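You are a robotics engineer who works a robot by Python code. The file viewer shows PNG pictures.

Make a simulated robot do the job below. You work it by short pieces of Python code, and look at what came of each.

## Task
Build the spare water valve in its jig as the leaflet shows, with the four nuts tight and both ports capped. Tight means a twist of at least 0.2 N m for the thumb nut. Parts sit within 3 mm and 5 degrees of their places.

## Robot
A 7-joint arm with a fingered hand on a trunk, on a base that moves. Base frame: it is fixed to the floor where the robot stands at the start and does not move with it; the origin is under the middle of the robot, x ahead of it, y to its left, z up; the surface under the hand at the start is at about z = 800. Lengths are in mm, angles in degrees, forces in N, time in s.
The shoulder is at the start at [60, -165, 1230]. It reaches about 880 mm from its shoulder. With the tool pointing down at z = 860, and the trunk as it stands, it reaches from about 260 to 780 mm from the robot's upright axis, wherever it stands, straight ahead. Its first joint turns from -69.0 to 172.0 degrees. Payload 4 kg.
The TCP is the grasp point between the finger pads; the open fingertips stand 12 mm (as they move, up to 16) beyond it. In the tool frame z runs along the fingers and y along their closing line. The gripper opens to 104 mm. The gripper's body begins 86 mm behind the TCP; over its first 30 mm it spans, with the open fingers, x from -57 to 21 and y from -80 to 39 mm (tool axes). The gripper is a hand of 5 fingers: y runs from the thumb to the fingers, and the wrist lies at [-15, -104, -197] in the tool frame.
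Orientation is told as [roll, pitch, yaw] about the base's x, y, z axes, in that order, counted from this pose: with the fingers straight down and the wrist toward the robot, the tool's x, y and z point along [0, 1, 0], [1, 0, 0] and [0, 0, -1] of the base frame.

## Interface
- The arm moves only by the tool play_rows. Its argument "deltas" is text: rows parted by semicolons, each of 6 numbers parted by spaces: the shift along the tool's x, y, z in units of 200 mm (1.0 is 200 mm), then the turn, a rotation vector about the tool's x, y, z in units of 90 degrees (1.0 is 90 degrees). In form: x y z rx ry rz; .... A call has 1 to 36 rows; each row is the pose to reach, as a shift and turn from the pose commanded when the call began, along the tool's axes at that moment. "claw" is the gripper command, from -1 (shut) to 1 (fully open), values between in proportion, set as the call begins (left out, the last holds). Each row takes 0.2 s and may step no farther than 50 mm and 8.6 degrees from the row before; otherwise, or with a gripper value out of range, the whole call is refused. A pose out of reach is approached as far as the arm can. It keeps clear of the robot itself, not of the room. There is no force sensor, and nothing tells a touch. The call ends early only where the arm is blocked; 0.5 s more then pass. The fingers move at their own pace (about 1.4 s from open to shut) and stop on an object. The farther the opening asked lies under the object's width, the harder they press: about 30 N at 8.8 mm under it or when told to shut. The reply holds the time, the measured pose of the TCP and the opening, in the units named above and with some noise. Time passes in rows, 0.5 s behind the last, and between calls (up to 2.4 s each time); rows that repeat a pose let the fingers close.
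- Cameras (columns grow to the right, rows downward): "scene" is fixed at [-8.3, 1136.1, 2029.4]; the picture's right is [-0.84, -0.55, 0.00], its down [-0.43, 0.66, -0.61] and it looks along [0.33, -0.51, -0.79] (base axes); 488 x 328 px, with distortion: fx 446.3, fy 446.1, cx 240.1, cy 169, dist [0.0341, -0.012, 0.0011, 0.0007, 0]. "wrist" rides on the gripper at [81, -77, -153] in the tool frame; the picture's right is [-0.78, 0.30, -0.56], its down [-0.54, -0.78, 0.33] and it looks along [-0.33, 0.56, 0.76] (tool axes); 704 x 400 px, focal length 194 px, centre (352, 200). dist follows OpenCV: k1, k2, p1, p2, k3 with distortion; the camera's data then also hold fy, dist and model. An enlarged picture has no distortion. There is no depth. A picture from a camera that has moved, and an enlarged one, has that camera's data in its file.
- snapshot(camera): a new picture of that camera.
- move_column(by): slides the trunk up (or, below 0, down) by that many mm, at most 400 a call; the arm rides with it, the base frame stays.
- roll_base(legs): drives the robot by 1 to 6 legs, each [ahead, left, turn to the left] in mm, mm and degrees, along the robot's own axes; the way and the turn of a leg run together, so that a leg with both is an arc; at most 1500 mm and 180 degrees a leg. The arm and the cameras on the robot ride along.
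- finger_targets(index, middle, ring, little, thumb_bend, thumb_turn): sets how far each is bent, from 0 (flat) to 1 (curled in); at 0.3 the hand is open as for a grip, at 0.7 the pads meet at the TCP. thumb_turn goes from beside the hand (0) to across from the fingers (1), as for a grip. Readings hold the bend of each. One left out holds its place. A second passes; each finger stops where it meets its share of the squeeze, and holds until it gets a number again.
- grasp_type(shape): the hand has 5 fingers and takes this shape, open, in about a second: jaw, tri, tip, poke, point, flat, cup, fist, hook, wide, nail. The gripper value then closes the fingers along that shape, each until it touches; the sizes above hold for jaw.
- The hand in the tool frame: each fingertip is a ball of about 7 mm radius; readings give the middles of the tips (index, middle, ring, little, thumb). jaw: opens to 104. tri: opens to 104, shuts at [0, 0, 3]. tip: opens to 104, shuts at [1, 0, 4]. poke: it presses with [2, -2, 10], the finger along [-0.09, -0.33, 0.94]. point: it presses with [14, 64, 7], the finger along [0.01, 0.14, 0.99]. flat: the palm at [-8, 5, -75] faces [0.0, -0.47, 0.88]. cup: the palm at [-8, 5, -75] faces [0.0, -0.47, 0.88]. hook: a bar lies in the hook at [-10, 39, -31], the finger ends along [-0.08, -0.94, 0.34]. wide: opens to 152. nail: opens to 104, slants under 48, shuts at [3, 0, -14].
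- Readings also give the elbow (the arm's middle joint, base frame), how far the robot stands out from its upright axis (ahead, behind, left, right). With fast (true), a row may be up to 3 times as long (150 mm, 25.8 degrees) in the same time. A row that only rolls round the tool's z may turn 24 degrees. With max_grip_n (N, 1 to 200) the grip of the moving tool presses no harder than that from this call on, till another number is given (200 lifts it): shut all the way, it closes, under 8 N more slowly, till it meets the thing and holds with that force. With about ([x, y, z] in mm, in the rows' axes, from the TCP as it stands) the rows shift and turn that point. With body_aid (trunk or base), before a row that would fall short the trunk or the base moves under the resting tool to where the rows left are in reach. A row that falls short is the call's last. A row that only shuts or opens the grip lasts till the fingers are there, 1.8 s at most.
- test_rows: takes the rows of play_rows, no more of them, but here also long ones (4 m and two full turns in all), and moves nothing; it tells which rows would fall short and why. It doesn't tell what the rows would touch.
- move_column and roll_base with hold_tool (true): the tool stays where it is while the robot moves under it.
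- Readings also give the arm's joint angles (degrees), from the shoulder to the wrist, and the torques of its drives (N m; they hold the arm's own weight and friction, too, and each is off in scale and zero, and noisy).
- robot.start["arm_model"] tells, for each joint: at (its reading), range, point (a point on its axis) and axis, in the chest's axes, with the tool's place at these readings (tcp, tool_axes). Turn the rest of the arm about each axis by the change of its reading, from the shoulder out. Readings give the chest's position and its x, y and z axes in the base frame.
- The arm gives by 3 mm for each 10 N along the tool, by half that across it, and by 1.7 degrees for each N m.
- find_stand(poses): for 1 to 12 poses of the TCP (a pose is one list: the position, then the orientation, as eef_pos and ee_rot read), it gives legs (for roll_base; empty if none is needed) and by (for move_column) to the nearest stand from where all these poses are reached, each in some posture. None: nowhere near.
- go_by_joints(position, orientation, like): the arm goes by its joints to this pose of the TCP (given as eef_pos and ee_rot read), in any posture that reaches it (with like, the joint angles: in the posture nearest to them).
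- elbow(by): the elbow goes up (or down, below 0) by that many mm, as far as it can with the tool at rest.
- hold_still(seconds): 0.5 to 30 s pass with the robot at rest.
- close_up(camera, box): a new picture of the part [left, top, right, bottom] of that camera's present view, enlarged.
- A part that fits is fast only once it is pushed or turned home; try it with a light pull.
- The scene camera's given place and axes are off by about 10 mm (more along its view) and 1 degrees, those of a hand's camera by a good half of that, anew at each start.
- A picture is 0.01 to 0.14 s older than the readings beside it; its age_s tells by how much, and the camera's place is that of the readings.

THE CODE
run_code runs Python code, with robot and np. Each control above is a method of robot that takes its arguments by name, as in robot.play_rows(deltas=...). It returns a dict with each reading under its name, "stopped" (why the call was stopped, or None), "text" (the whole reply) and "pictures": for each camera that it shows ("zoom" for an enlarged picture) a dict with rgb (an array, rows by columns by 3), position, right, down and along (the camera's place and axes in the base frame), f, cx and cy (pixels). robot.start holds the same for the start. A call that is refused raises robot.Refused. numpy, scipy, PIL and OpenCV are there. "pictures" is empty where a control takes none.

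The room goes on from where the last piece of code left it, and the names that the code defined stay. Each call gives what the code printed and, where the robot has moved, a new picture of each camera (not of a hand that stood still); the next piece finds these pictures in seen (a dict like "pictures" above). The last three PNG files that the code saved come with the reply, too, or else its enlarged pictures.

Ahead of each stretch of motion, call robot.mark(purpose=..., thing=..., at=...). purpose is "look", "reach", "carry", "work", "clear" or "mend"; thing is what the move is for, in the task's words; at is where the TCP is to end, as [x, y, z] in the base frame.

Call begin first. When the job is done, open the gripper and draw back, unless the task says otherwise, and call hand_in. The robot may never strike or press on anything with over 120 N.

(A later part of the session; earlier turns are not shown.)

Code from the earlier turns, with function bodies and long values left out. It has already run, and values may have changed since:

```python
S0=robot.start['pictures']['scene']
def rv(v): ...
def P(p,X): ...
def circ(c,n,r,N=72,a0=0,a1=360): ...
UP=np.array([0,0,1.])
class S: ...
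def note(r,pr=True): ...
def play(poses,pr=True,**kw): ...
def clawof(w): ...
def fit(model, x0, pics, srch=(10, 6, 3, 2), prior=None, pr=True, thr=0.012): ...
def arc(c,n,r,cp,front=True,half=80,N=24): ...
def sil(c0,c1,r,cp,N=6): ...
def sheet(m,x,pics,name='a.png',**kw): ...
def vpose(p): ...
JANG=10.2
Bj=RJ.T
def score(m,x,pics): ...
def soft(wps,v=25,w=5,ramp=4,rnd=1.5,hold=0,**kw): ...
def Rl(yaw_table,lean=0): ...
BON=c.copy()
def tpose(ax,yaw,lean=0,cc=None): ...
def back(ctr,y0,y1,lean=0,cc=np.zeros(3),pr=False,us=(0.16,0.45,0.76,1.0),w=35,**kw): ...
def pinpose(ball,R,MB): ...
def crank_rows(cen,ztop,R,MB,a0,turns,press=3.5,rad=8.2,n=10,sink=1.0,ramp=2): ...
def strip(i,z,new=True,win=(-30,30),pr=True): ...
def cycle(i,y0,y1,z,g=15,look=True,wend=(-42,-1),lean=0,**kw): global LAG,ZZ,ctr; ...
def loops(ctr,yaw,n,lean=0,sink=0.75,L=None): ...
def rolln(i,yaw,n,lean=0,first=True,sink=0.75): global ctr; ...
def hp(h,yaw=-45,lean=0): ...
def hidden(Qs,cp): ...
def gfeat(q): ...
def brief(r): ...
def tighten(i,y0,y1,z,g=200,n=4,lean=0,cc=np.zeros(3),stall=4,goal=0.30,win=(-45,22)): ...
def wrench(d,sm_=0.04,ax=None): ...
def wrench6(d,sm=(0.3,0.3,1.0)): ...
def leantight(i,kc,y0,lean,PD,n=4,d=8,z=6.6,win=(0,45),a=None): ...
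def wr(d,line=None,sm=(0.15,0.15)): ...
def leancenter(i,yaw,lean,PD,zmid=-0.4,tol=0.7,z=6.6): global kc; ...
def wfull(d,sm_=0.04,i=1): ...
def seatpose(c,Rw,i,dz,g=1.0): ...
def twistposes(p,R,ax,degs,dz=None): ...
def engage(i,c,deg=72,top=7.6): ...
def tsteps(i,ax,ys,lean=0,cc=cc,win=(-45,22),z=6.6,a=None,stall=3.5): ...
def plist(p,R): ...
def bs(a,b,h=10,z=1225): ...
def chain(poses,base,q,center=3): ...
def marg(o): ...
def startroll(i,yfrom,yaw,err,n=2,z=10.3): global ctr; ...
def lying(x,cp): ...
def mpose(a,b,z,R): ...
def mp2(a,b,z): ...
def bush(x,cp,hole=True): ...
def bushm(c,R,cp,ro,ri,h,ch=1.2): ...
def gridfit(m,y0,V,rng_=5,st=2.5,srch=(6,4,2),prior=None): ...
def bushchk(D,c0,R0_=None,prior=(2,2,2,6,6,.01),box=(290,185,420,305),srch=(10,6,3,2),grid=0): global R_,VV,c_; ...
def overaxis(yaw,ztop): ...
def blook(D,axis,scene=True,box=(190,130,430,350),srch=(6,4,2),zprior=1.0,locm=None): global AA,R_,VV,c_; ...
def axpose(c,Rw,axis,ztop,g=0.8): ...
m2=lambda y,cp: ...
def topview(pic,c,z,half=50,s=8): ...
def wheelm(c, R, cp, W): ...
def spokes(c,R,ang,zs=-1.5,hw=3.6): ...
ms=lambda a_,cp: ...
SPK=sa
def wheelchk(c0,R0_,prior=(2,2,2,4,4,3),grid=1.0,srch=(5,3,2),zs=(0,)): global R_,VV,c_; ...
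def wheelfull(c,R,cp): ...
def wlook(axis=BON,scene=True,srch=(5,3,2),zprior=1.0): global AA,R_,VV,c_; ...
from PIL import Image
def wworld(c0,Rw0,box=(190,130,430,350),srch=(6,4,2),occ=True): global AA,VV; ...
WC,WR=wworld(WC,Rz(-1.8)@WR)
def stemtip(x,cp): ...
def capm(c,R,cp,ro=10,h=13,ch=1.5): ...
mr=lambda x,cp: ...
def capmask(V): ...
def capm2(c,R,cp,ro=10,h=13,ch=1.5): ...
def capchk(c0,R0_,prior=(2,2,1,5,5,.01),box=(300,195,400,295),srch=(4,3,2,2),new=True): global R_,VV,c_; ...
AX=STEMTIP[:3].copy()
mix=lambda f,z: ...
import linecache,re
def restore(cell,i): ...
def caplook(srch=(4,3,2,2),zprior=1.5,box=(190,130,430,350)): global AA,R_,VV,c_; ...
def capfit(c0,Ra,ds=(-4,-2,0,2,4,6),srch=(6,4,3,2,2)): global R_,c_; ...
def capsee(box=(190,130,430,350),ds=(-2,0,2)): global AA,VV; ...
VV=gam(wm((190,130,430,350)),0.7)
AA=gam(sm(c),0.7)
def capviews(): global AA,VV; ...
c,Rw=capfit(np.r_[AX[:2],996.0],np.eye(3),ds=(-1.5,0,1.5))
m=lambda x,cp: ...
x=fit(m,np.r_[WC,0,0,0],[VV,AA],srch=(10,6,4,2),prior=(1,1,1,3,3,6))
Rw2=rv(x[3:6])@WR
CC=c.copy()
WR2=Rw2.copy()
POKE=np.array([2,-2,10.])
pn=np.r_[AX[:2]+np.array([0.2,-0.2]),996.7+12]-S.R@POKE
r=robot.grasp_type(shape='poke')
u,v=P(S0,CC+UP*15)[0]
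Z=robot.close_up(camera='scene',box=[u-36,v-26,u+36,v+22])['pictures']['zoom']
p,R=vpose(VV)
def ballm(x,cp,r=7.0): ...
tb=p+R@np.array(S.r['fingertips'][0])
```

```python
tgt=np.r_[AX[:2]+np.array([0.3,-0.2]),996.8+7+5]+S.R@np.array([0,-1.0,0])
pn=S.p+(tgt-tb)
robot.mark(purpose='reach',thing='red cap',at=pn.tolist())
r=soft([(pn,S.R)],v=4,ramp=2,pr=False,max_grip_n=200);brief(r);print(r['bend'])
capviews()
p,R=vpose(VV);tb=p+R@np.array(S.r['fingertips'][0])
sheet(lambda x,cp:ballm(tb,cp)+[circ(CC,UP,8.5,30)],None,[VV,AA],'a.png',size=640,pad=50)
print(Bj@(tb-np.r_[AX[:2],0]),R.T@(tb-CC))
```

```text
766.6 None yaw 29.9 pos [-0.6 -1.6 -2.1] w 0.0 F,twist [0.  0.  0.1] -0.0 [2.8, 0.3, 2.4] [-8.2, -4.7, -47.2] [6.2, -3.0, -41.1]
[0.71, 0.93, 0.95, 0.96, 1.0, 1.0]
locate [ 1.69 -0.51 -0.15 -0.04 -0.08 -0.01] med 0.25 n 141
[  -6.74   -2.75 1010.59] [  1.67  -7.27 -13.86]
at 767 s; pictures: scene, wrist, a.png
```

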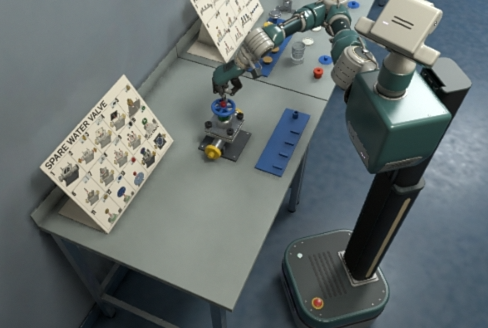

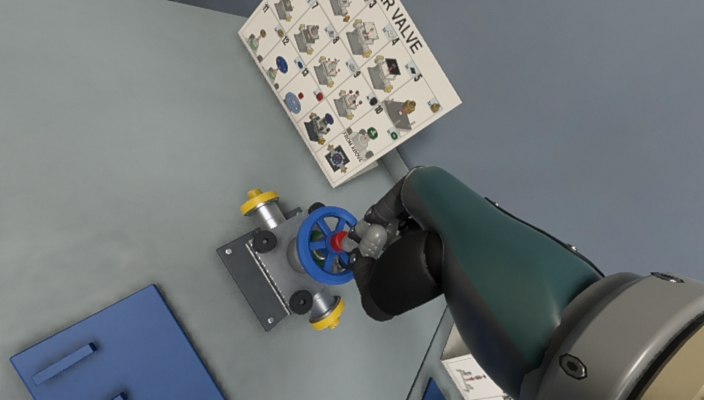

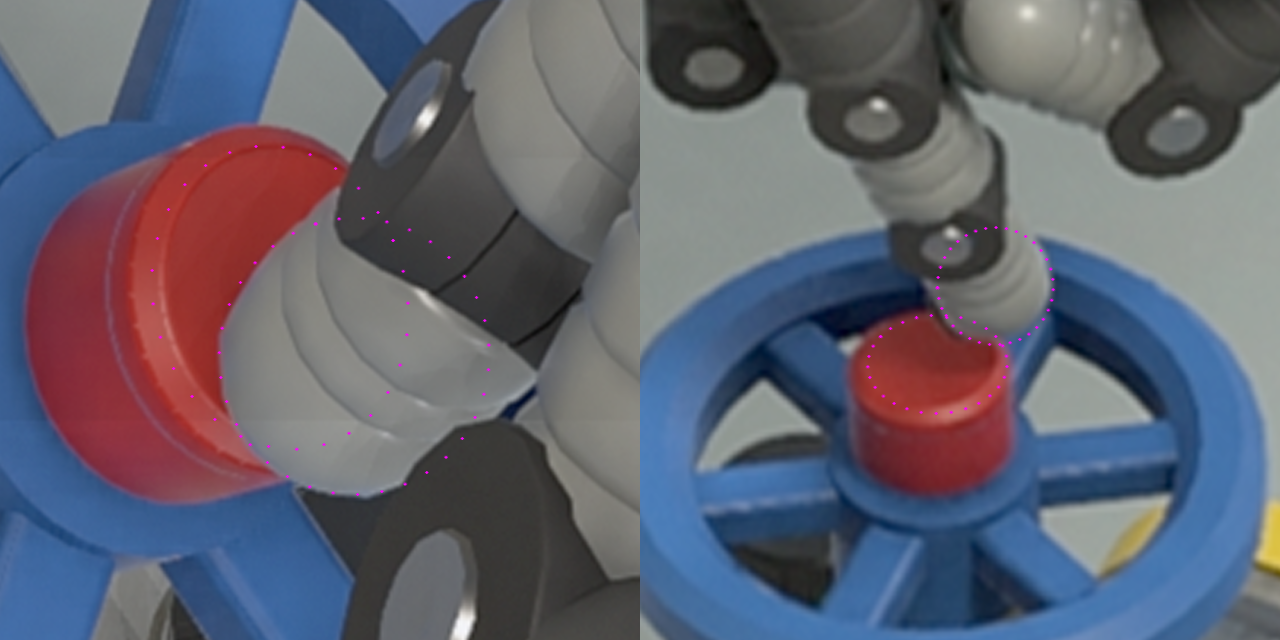

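```python
d=R@np.array([-1.7,6.5,0])
pa=S.p+d-UP*3.5;pb=S.p+d-UP*13.5
robot.mark(purpose='work',thing='red cap',at=pb.tolist())
r=soft([(pa,S.R),(pb,S.R)],v=3.5,ramp=2,rnd=0.5,pr=False);brief(r);print(r['bend'])
capviews()
p,R=vpose(VV);tb=p+R@np.array(S.r['fingertips'][0])
print(Bj@(tb-np.r_[AX[:2],0]),R.T@(tb-CC))
```

```text
768.7 None yaw 30.1 pos [-0.   2.5  2.7] w 0.0 F,twist [-2.1 -2.3 -6.9] -0.042 [2.2, -0.4, 3.9] [-8.2, -4.7, -47.2] [6.2, -3.0, -41.1]
[0.71, 0.93, 0.95, 0.96, 1.0, 1.0]
locate [ 0.24 -0.05  1.13 -0.03 -0.03  0.03] med 0.21 n 133
[ -0.32   0.77 999.81] [ 1.53  0.07 -3.06]
at 769 s; pictures: scene, wrist, a.png
```

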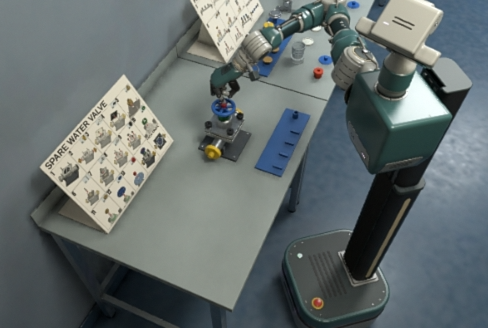

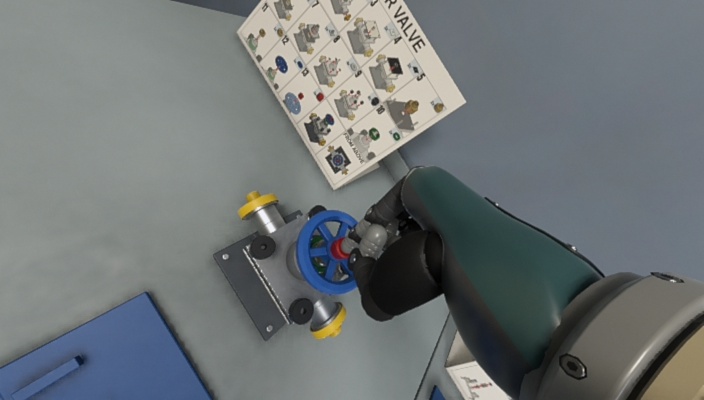

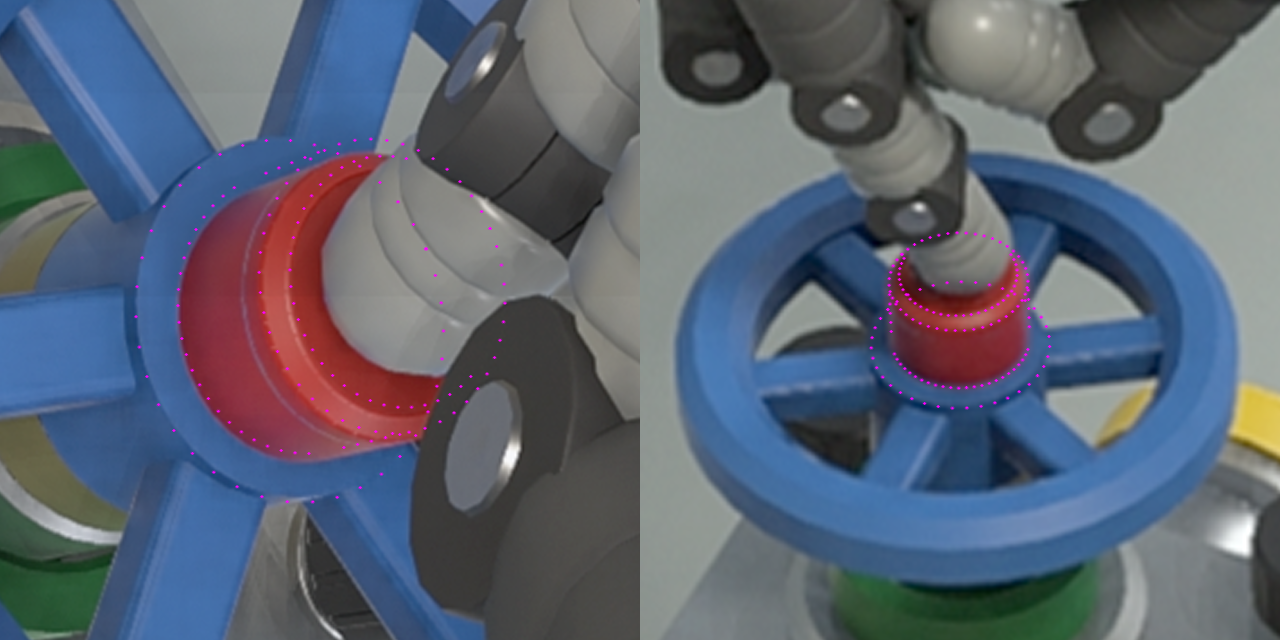

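```python
pb=S.p-UP*6-Bj.T@np.array([0,0.8,0])
robot.mark(purpose='work',thing='red cap',at=pb.tolist())
r=soft([(pb,S.R)],v=2.5,ramp=2,pr=False);brief(r);print(r['bend'])
capviews()
p,R=vpose(VV);tb=p+R@np.array(S.r['fingertips'][0])
print(Bj@(tb-np.r_[AX[:2],0]),R.T@(tb-CC))
```

```text
770.0 None yaw 30.1 pos [-0.5  2.3  8.8] w 0.0 F,twist [ -3.6  -3.7 -14.7] -0.004 [2.9, -2.0, 2.1] [-8.2, -4.7, -47.2] [5.4, -4.5, -41.4]
[0.71, 0.93, 0.95, 0.96, 1.0, 1.0]
locate [ 0.44  0.65 -0.79  0.03 -0.03 -0.01] med 0.21 n 130
[  -2.01    0.39 1001.22] [ 2.06 -1.53 -4.49]
at 770 s; pictures: scene, wrist, a.png
```

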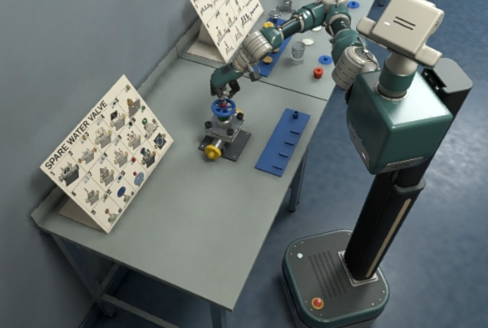

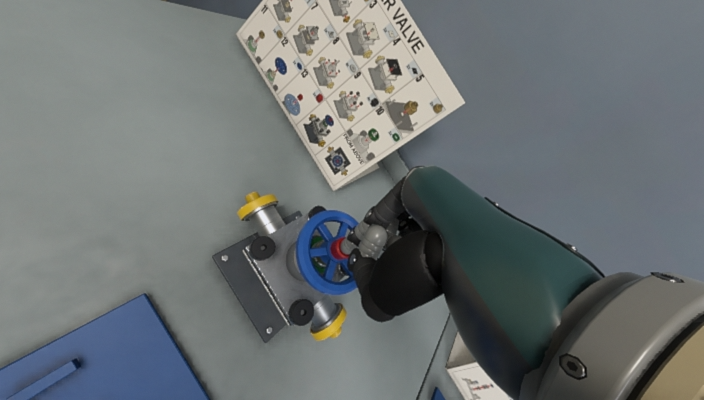

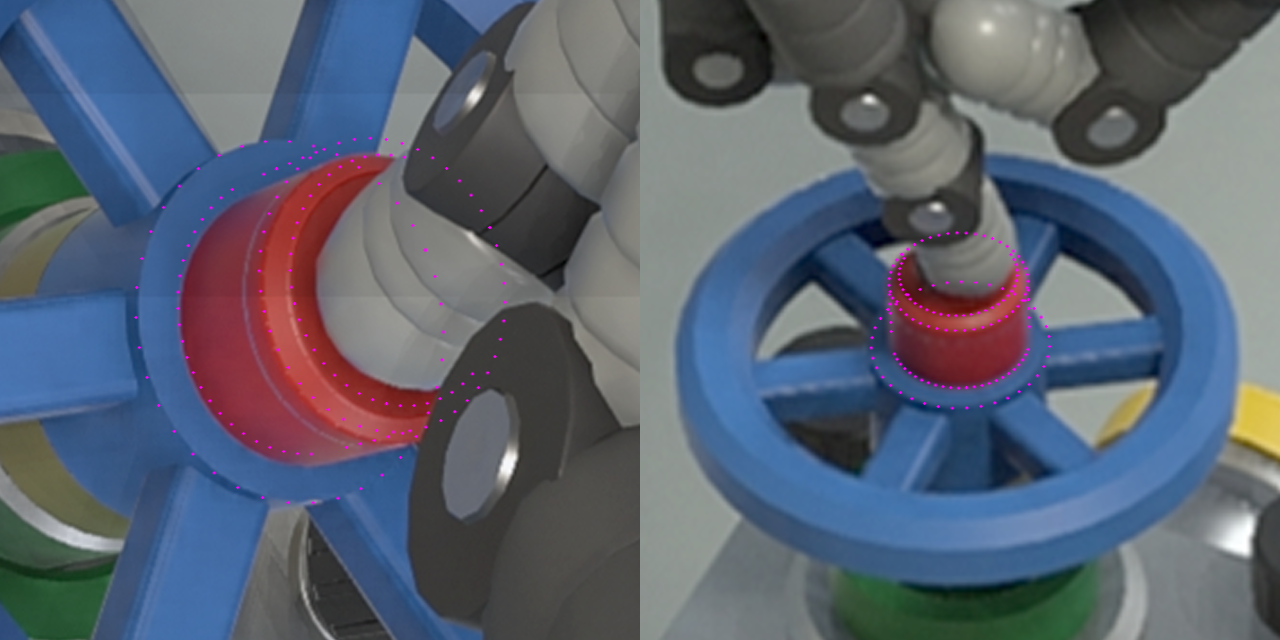

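```python
VVa,AAa=VV,AA
pb=S.p-UP*7+S.R@np.array([-0.8,1.2,0])
robot.mark(purpose='work',thing='red cap',at=pb.tolist())
r=soft([(pb,S.R)],v=2.5,ramp=2,pr=False);brief(r);print(r['bend'])
capviews()
p,R=vpose(VV);tb=p+R@np.array(S.r['fingertips'][0])
print(Bj@(tb-np.r_[AX[:2],0]),R.T@(tb-CC))
def redlow(x,cp):
    c=x[:3];b=c-UP*13
    return [arc(c,UP,8.5,cp,True,60,20),arc(c-UP*1.5,UP,10,cp,True,65,24),arc(b,UP,10,cp,True,75,24)]+sil(c-UP*4,b+UP*0.5,10,cp,5)
for V_,A_ in ((VVa,AAa),(VV,AA)): x=fit(redlow,np.r_[AX[:2],996],[V_,A_],srch=(4,3,2),prior=(1,1,2),thr=0.008)
sheet(redlow,x,[VV,AA],'b.png',size=640,pad=40)
```

```text
771.5 None yaw 30.2 pos [ 0.4  4.1 15.1] w 0.0 F,twist [ -6.1  -4.8 -24.6] 0.018 [2.8, -2.7, 1.3] [-8.2, -4.7, -47.2] [6.2, -3.8, -40.5]
[0.73, 0.93, 0.95, 0.96, 1.0, 1.0]
locate [ 1.13 -0.86  0.2  -0.05 -0.08 -0.03] med 0.21 n 155
[  -0.25    1.24 1001.41] [ 1.93  0.47 -4.65]
fit [633.31 269.36 994.93] med 0.32 n 105
fit [632.97 269.67 994.99] med 0.39 n 106
at 771 s; pictures: scene, wrist, a.png, b.png
```

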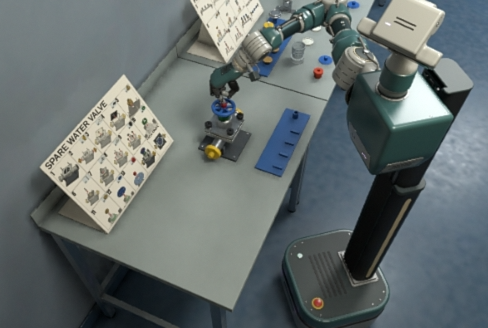

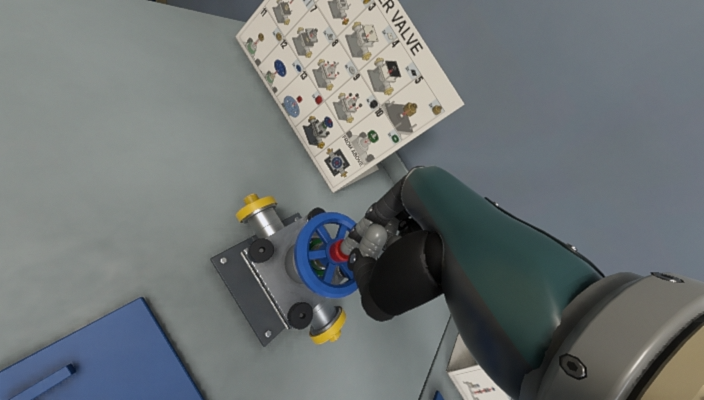

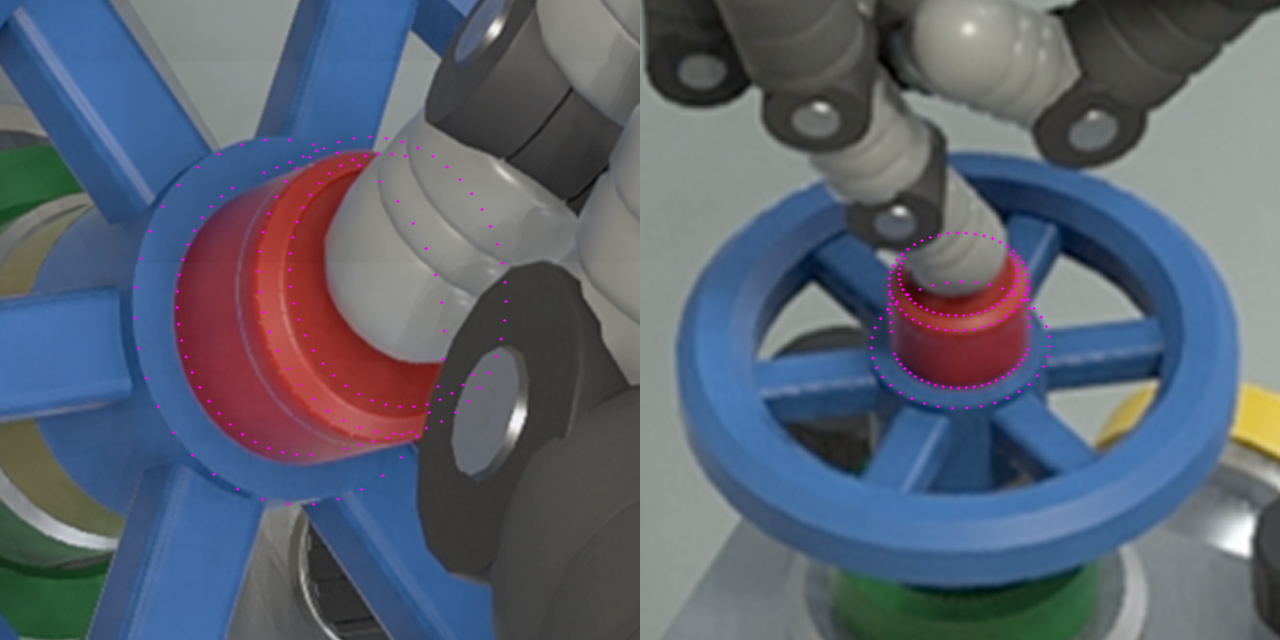

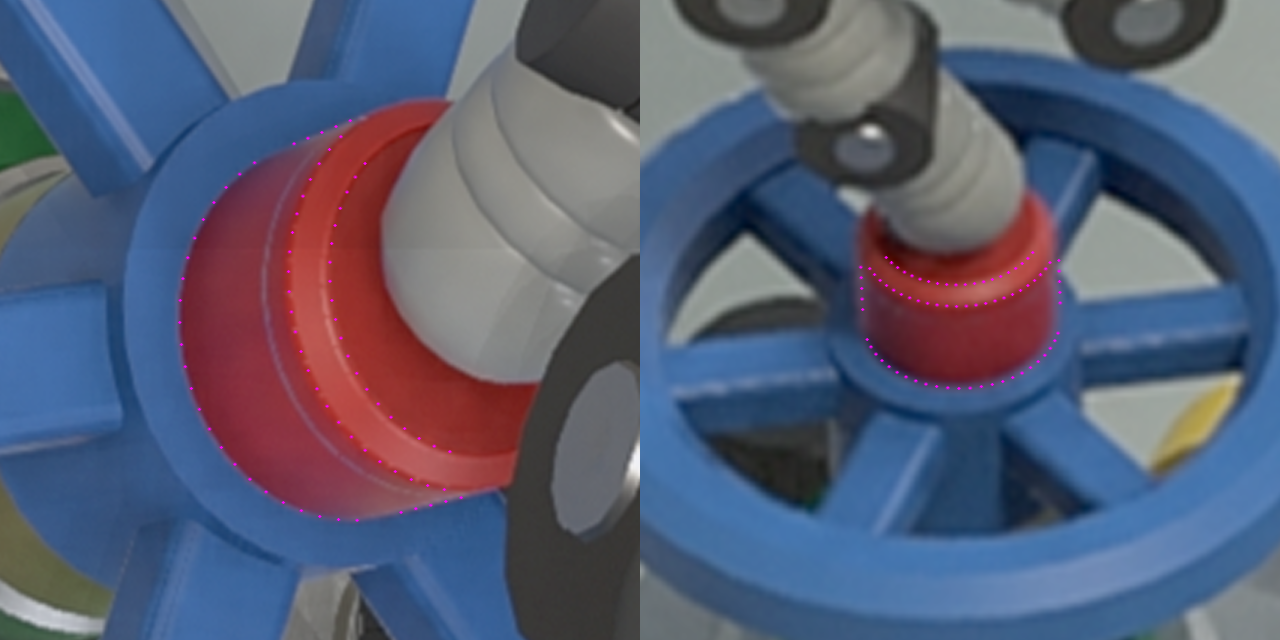

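```python
Rc=Rl(30)
ph_=np.r_[AX[:2],995.2]-Rc@np.array([-0.6,0.2,0])
pn=ph_+UP*23
robot.mark(purpose='clear',thing='red cap',at=pn.tolist())
r=soft([(S.p+UP*20,Rc),(pn,Rc)],v=9,ramp=2,rnd=0.5,pr=False);brief(r)
robot.mark(purpose='reach',thing='red cap',at=ph_.tolist())
r=robot.grasp_type(shape='tri');note(r,False);brief(r)
capviews()
c,Rw=capfit(np.r_[AX[:2],995.2],np.eye(3),ds=(-1.5,0,1.5));CC=c.copy()
Image.open('a.png').save('c.png')
m=lambda x,cp:wheelfull(x[:3],rv(x[3:6])@WR2,cp)
x=fit(m,np.r_[WC,0,0,0],[VV,AA],srch=(8,6,4,2),prior=(1,1,1,3,3,6));WR3=rv(x[3:6])@WR2
sheet(m,x,[VV,AA],'a.png',size=620,pad=20)
print('top',Bj@(x[:3]-np.r_[BON[:2],0]),'tilt',np.degrees(Bj@WR3[:,2])[:2],'spokes',round(np.degrees(np.arctan2(WR3[1,0],WR3[0,0]))+SPK[0]-JANG,1))
```

```text
773.0 None yaw 30.0 pos [ 0.   0.8 -1.4] w 0.0 F,twist [-0.4  0.1  0.5] 0.045 [2.0, 3.3, 3.6] [-8.2, -4.7, -47.2] [6.2, -3.8, -40.5]
773.9 None yaw 30.0 pos [ 0.1  1.  -1.5] w 94.7 F,twist [ 0.3  0.1 -0.2] -0.03 [7.5, 54.0, 3.1] [-8.5, 52.0, 4.6] [0.2, -55.4, 2.9]
locate [ 0.92  1.11  0.22  0.04 -0.08 -0.  ] med 0.2 n 136
0.46 [634.67 271.08 995.3   -0.45   1.21] 0.24 141
0.366 [633.58 271.17 995.33  -0.78  -5.59] 0.38 112
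0.331 [633.93 271.07 995.35  -0.36  -3.31] 0.39 114
0.312 [633.95 271.   995.43   0.04  -2.97] 0.43 124
0.303 [633.36 270.78 995.16   1.5   -7.39] 0.46 96
top [  1.85   0.46 995.3 ] bottom [  1.56   0.41 982.3 ] tilt [1.27 0.23] in hand [-0.97  0.46 21.23] arm err [ 1.46  0.61 -1.67]
fit [634.2  270.79 981.43   0.3   -0.11  -0.8 ] med 0.27 n 318
top [  0.77  -0.15 981.43] tilt [-0.02 -0.05] spokes -28.2
at 774 s; pictures: scene, wrist, c.png, a.png
```

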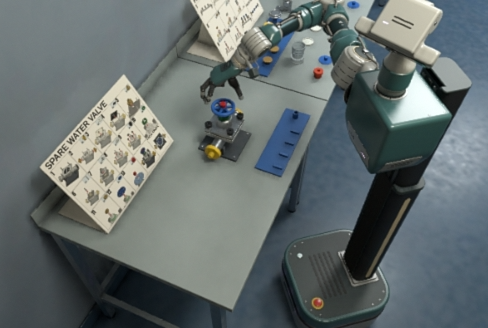

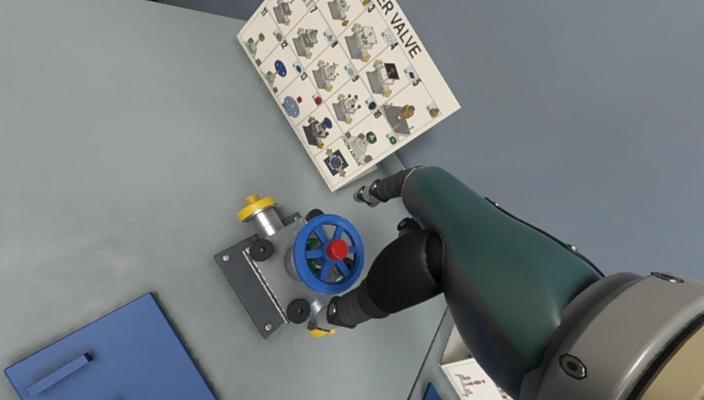

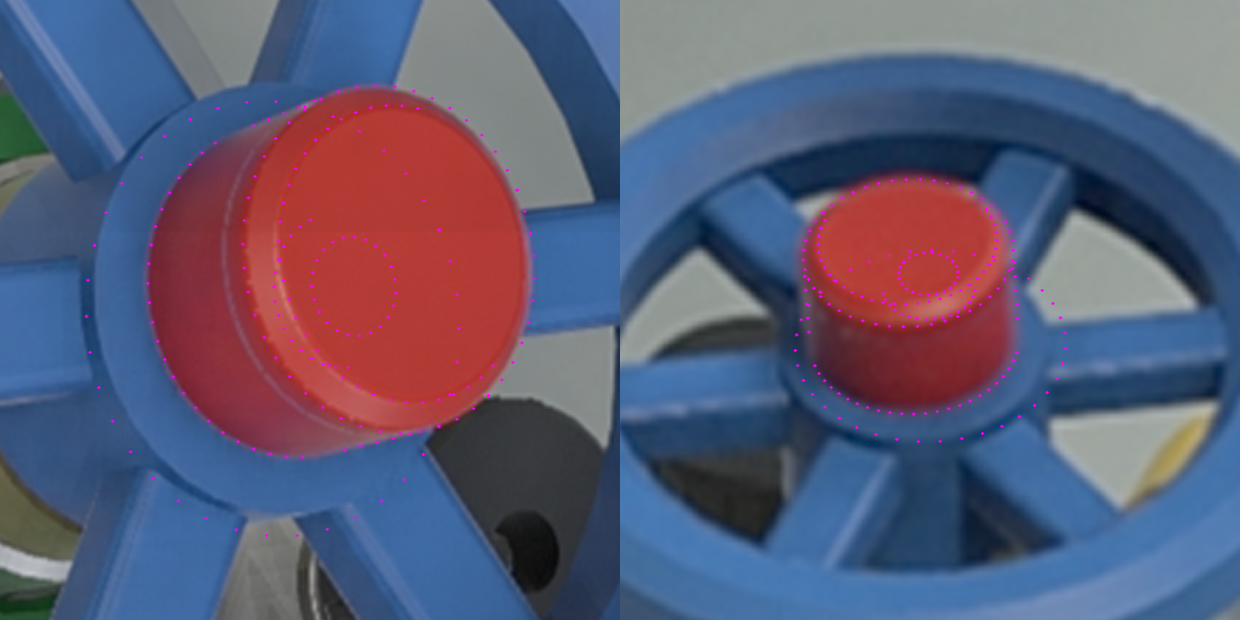

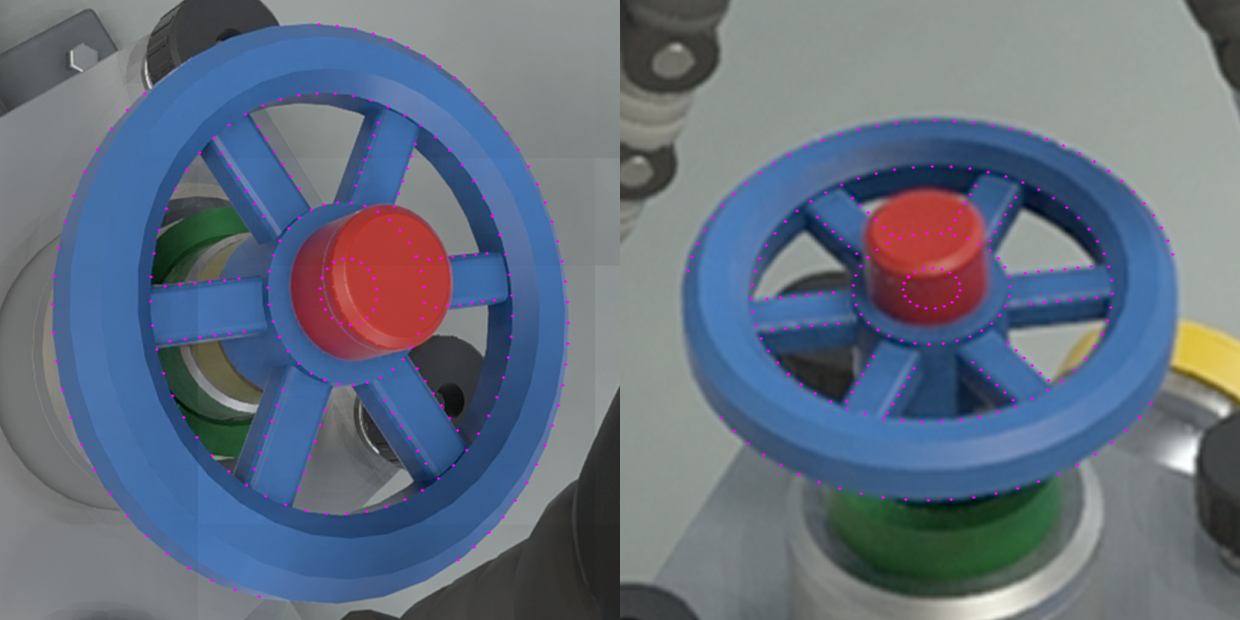

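```python
p,R=vpose(VV);err=p-S.p
ph_=CC-Rc@np.array([-0.6,0.2,-0.3])-np.array([err[0]*0.5,err[1]*0.5,-1.5])
robot.mark(purpose='reach',thing='red cap',at=ph_.tolist())
p0=S.p.copy();fr=[0.03,0.1,0.2,0.36,0.6,0.83,0.96,1.0]
r=play([(p0+(ph_-p0)*f,Rc) for f in fr],pr=False,claw=clawof(27));brief(r)
capviews()
c,Rw=capfit(CC,np.eye(3),ds=(0,))
```

```text
777.6 None yaw 30.0 pos [-1.2 -0.6 -1.4] w 25.6 F,twist [ 0.8  0.2 -0.6] 0.02 [8.1, 20.4, 4.8] [-8.5, 20.4, 4.2] [0.0, -22.1, 3.2]
locate [ 0.69  0.56  0.48  0.01 -0.08 -0.  ] med 0.26 n 138
0.461 [634.37 271.33 995.58  -0.66   0.87] 0.23 137
0.448 [634.35 271.35 995.61  -0.72   0.86] 0.24 135
top [  1.6    0.76 995.58] bottom [  1.38   0.65 982.58] tilt [0.98 0.49] in hand [-0.52  0.62 -0.19] arm err [ 0.15  0.33 -1.11]
at 778 s; pictures: scene, wrist, a.png
```

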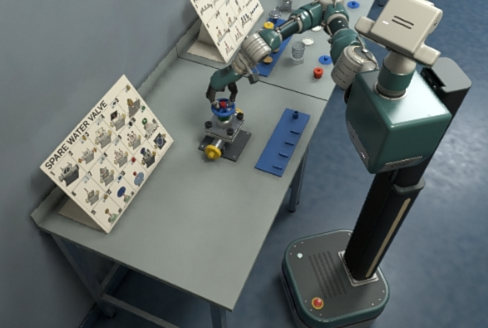

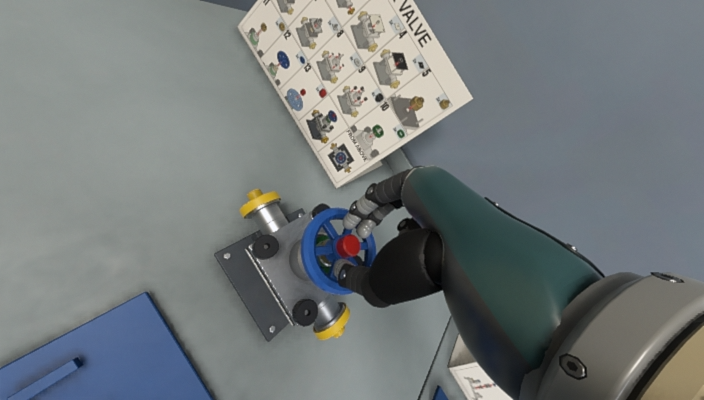

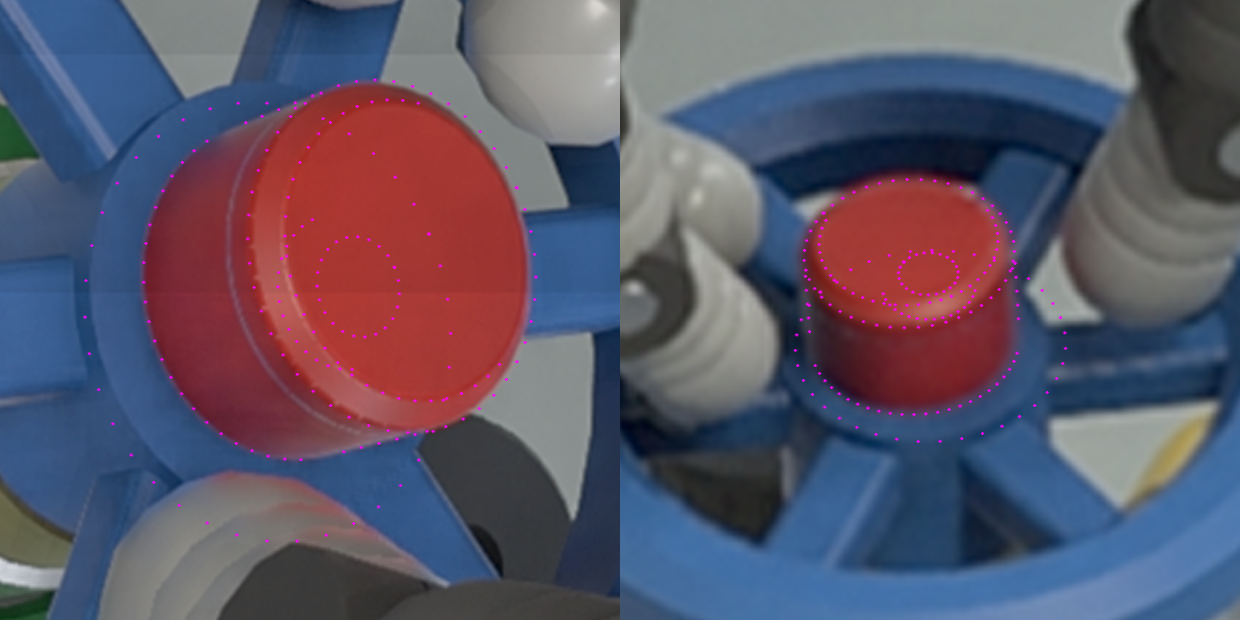

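```python
P_cap=S.p-UP*0.6
r=play([(P_cap,S.R)]*4,pr=False,claw=-1,max_grip_n=8);brief(r)
capviews();Image.open('a.png').save('c.png')
x0=fit(redlow,CC,[VV,AA],srch=(4,3,2),prior=(1,1,2),thr=0.008);p0_,_=vpose(VV)
robot.mark(purpose='work',thing='red cap',at=(P_cap+UP*4).tolist())
r=soft([(P_cap+UP*4,S.R)],v=2,ramp=1,pr=False);brief(r)
capviews();p1_,_=vpose(VV)
for z in (0,2,4):
    x1=fit(redlow,CC+UP*z,[VV,AA],srch=(4,3,2),prior=(1,1,2),thr=0.008);print(score(redlow,x1,[VV,AA]))
print('hand rose',p1_-p0_)
```

```text
779.3 None yaw 30.0 pos [-1.3 -0.6 -1.2] w 11.5 F,twist [ 0.1 -0.2  0.2] 0.021 [9.1, 10.8, 4.1] [-9.3, 14.0, 4.0] [0.6, -14.2, 3.1]
locate [ 0.74  0.42  0.48  0.02 -0.09 -0.01] med 0.27 n 137
fit [634.32 270.98 996.56] med 0.23 n 67
780.5 None yaw 30.0 pos [-0.9  1.1 -1.9] w 11.5 F,twist [-0.8 -0.6  3. ] -0.037 [9.1, 10.8, 4.1] [-9.3, 14.0, 4.0] [1.0, -14.2, 3.0]
locate [ 1.06 -0.12  0.19  0.   -0.07 -0.05] med 0.23 n 140
fit [634.59 270.72 995.59] med 0.39 n 50
0.1992059252936492
fit [634.4  271.23 998.28] med 0.49 n 68
0.2608344916812045
fit [634.98 271.43 998.43] med 0.38 n 64
0.27269143055488737
hand rose [0.64 0.99 2.68]
at 780 s; pictures: scene, wrist, c.png, a.png
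```

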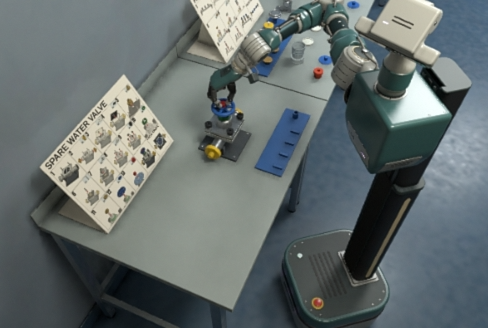

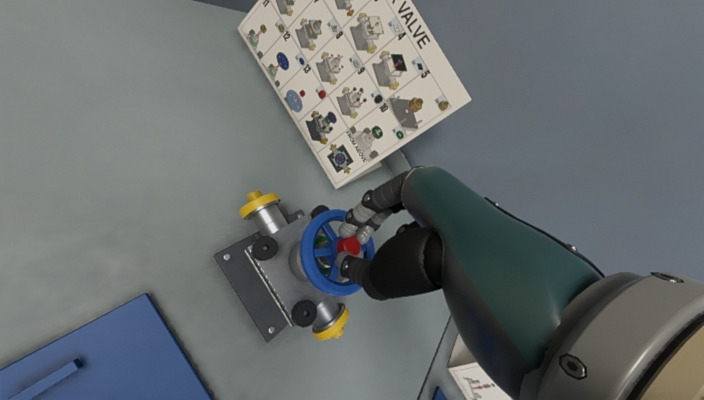

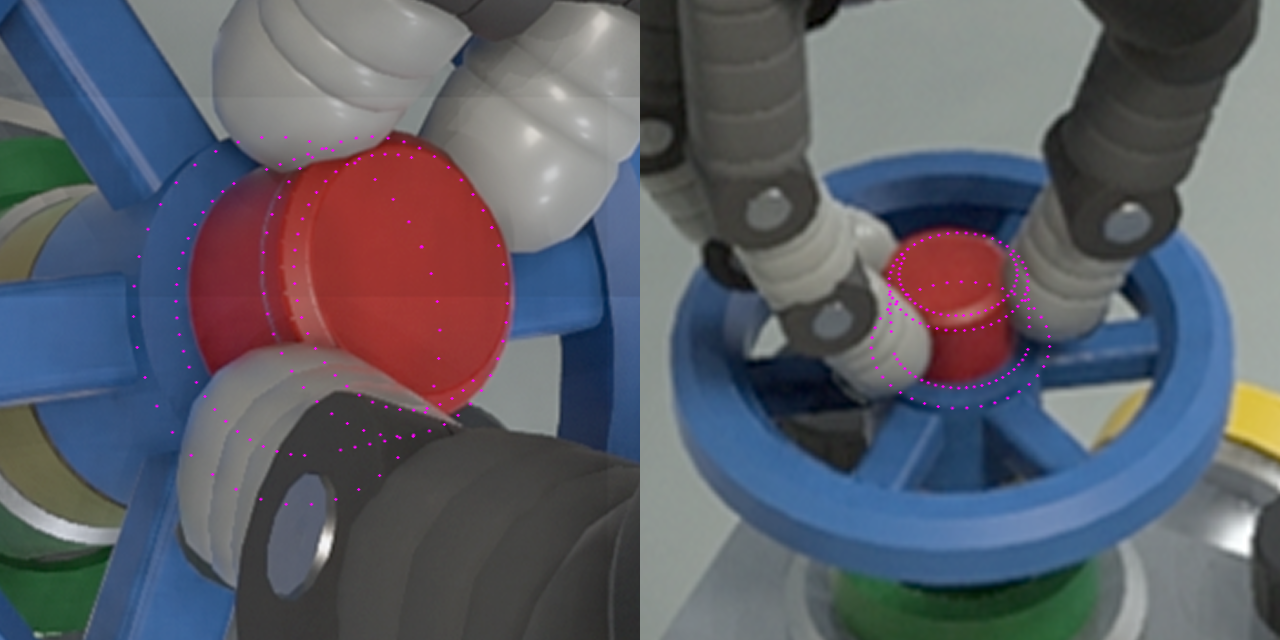

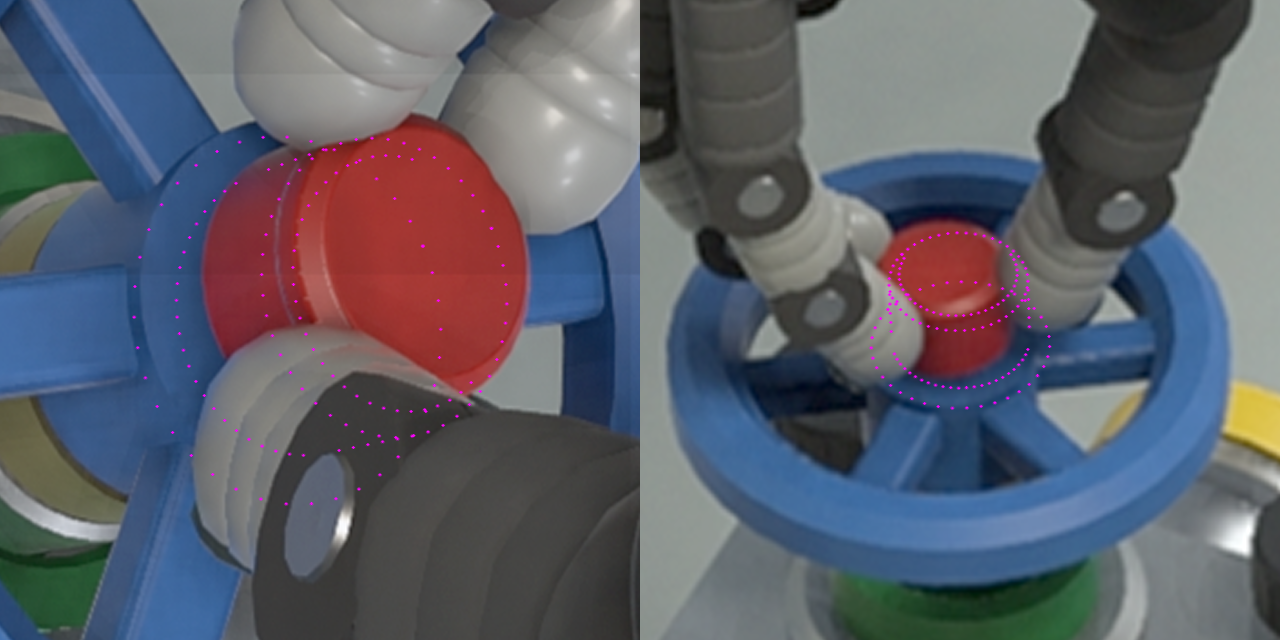

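```python
for k in list(linecache.cache):
    if re.fullmatch(r'code\d+',k):
        ls=linecache.cache[k][2]
        for i,l in enumerate(ls):
            if re.match(r'def stem\w*\(',l):
                j=i+1
                while j<len(ls) and ls[j].startswith((' ','\t')): j+=1
                print(k,''.join(ls[i:j+2])[:900]);print('--')
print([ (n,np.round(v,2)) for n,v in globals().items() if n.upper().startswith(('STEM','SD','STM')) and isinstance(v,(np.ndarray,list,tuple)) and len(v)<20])
m=lambda x,cp:wheelfull(x[:3],rv(x[3:6])@WR3,cp)
x=fit(m,np.r_[WC,0,0,0],[VV,AA],srch=(8,6,4,2),prior=(1,1,2,3,3,6));WR4=rv(x[3:6])@WR3
sheet(m,x,[VV,AA],'a.png',size=620,pad=20)
print('top',Bj@(x[:3]-np.r_[BON[:2],0]),'tilt',np.degrees(Bj@WR4[:,2])[:2],'spokes',round(np.degrees(np.arctan2(WR4[1,0],WR4[0,0]))+SPK[0]-JANG,1))
```

```text
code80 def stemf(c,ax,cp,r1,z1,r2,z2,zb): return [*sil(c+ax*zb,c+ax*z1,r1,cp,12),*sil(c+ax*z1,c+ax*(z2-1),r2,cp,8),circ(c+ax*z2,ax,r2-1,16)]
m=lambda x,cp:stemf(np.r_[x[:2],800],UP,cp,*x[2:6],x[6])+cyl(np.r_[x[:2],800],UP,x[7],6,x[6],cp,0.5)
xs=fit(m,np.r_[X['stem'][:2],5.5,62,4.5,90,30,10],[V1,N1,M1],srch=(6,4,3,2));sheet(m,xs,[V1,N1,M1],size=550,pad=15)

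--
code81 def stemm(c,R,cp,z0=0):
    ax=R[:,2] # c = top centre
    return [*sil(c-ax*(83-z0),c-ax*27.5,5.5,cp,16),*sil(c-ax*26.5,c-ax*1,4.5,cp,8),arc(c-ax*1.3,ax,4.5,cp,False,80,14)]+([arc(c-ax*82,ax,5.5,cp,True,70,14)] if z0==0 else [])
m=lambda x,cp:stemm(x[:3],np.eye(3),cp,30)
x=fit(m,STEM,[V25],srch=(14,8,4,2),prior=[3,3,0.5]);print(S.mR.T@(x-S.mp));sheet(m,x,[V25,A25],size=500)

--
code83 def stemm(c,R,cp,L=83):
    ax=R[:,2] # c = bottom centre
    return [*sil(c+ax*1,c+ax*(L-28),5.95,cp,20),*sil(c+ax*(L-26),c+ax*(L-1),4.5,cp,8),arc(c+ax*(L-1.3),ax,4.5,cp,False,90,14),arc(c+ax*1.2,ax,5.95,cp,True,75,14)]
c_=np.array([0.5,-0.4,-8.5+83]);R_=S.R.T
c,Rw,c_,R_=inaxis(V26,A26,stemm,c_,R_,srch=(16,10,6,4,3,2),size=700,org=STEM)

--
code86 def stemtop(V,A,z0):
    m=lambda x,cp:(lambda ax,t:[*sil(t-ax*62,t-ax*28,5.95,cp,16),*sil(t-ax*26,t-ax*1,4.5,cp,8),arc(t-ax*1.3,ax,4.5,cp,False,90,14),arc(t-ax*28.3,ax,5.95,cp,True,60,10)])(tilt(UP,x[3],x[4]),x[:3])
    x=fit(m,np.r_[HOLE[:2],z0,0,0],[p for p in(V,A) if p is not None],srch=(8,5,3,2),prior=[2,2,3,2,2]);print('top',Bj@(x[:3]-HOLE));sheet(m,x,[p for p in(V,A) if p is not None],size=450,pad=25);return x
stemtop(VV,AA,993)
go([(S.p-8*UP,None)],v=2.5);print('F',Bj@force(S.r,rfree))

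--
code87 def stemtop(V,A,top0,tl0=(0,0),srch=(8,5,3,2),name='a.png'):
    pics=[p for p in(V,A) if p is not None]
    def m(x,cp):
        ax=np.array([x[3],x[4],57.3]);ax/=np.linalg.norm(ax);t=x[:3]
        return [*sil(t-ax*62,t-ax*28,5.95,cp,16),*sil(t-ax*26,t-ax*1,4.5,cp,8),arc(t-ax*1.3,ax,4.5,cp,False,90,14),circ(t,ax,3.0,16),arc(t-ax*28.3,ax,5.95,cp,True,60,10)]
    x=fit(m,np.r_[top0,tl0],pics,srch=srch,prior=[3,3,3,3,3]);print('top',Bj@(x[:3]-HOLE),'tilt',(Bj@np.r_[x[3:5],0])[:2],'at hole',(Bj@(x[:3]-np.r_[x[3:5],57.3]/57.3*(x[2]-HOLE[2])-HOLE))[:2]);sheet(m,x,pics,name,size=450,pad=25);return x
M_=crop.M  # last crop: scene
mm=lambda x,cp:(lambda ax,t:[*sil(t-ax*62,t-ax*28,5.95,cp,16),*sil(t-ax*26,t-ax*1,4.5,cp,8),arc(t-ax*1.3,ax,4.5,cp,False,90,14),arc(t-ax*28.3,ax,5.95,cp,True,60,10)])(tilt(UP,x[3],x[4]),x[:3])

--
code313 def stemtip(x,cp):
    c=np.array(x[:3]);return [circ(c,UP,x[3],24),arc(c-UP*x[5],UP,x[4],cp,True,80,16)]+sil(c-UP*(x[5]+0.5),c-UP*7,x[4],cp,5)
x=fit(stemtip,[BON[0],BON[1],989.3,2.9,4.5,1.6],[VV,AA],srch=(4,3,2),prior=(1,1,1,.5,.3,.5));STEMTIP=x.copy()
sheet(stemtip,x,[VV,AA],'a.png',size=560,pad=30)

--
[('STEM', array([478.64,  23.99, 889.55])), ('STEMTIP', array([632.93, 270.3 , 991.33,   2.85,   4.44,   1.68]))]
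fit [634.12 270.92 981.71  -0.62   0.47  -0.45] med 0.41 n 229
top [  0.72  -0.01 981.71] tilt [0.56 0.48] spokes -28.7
at 780 s; pictures: a.png
```

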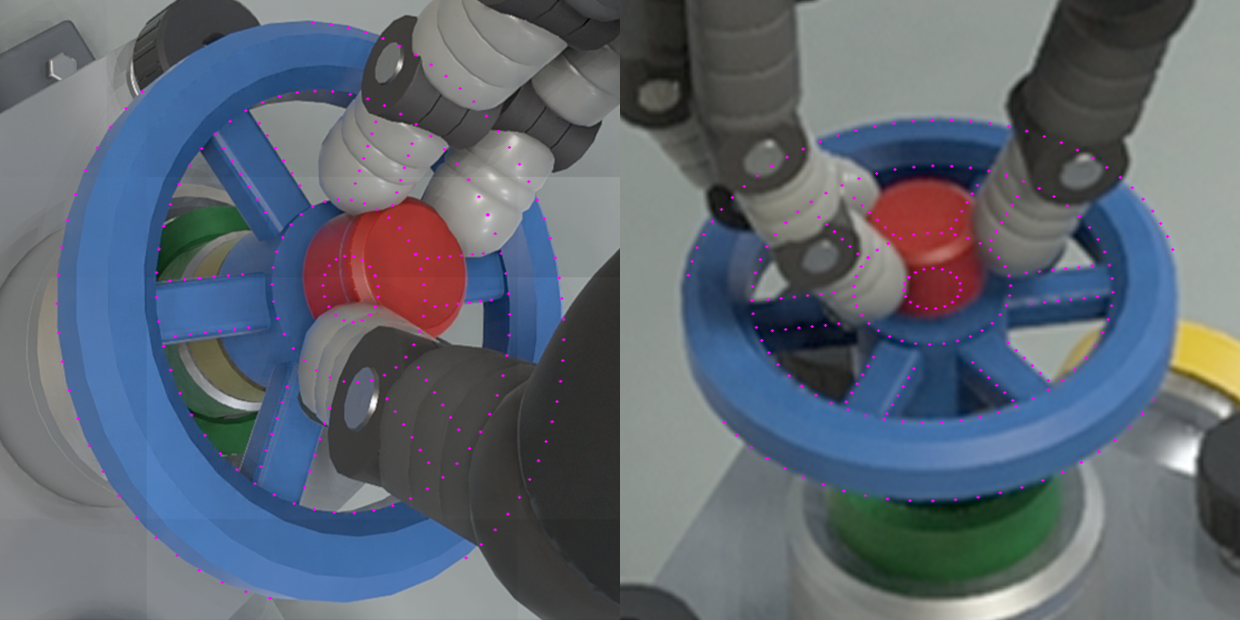

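```python
pn=S.p+UP*12-Bj.T@np.array([0.6,0.5,0])
robot.mark(purpose='work',thing='red cap',at=pn.tolist())
r=soft([(S.p+UP*6,S.R),(pn,S.R)],v=4,ramp=2,rnd=0.5,pr=False);brief(r)
c_=np.array([-0.9,0.5,-1.2]);R_=S.R.T.copy()
c,Rw=capsee(ds=(-2,0,2))
Image.open('a.png').save('c.png')
m=lambda x,cp:wheelfull(x[:3],rv(x[3:6])@WR3,cp)
x=fit(m,np.r_[WC,0,0,0],[VV,AA],srch=(8,6,4,2),prior=(1,1,2,3,3,6));WR4=rv(x[3:6])@WR3;WC4=x[:3].copy()
print('wheel top',Bj@(x[:3]-np.r_[AX[:2],0]),'tilt',np.degrees(Bj@WR4[:,2])[:2],'spokes',round(np.degrees(np.arctan2(WR4[1,0],WR4[0,0]))+SPK[0]-JANG,1))
```

```text
781.9 None yaw 30.0 pos [-0.5 -0.3 -1.4] w 11.4 F,twist [-1.2  0.1  2.2] 0.013 [8.9, 9.8, 4.5] [-9.3, 14.0, 4.0] [1.0, -14.2, 3.0]
locate [ 0.42 -0.7  -0.64 -0.01 -0.11 -0.05] med 0.42 n 154
0.352 [ 635.54  269.4  1010.31    0.5     4.45] 0.36 116
0.347 [ 635.49  269.47 1010.47    0.12    4.19] 0.28 111
0.301 [ 635.32  269.69 1010.77   -0.95    4.1 ] 0.32 93
0.282 [ 635.48  269.58 1010.86    0.68    2.03] 0.39 87
0.28 [ 635.29  269.57 1011.12    2.25    0.46] 0.38 92
top [   2.41   -1.36 1010.31] bottom [  1.43  -1.04 997.35] tilt [ 4.32 -1.37] in hand [-2.13  0.42  0.7 ] arm err [ 0.94  0.21 -0.88]
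fit [632.19 270.57 983.15   0.56   1.07   1.95] med 0.55 n 144
wheel top [ -0.68   0.4  983.15] tilt [ 0.95 -0.78] spokes -26.2
at 782 s; pictures: scene, wrist, a.png, b.png, c.png
```

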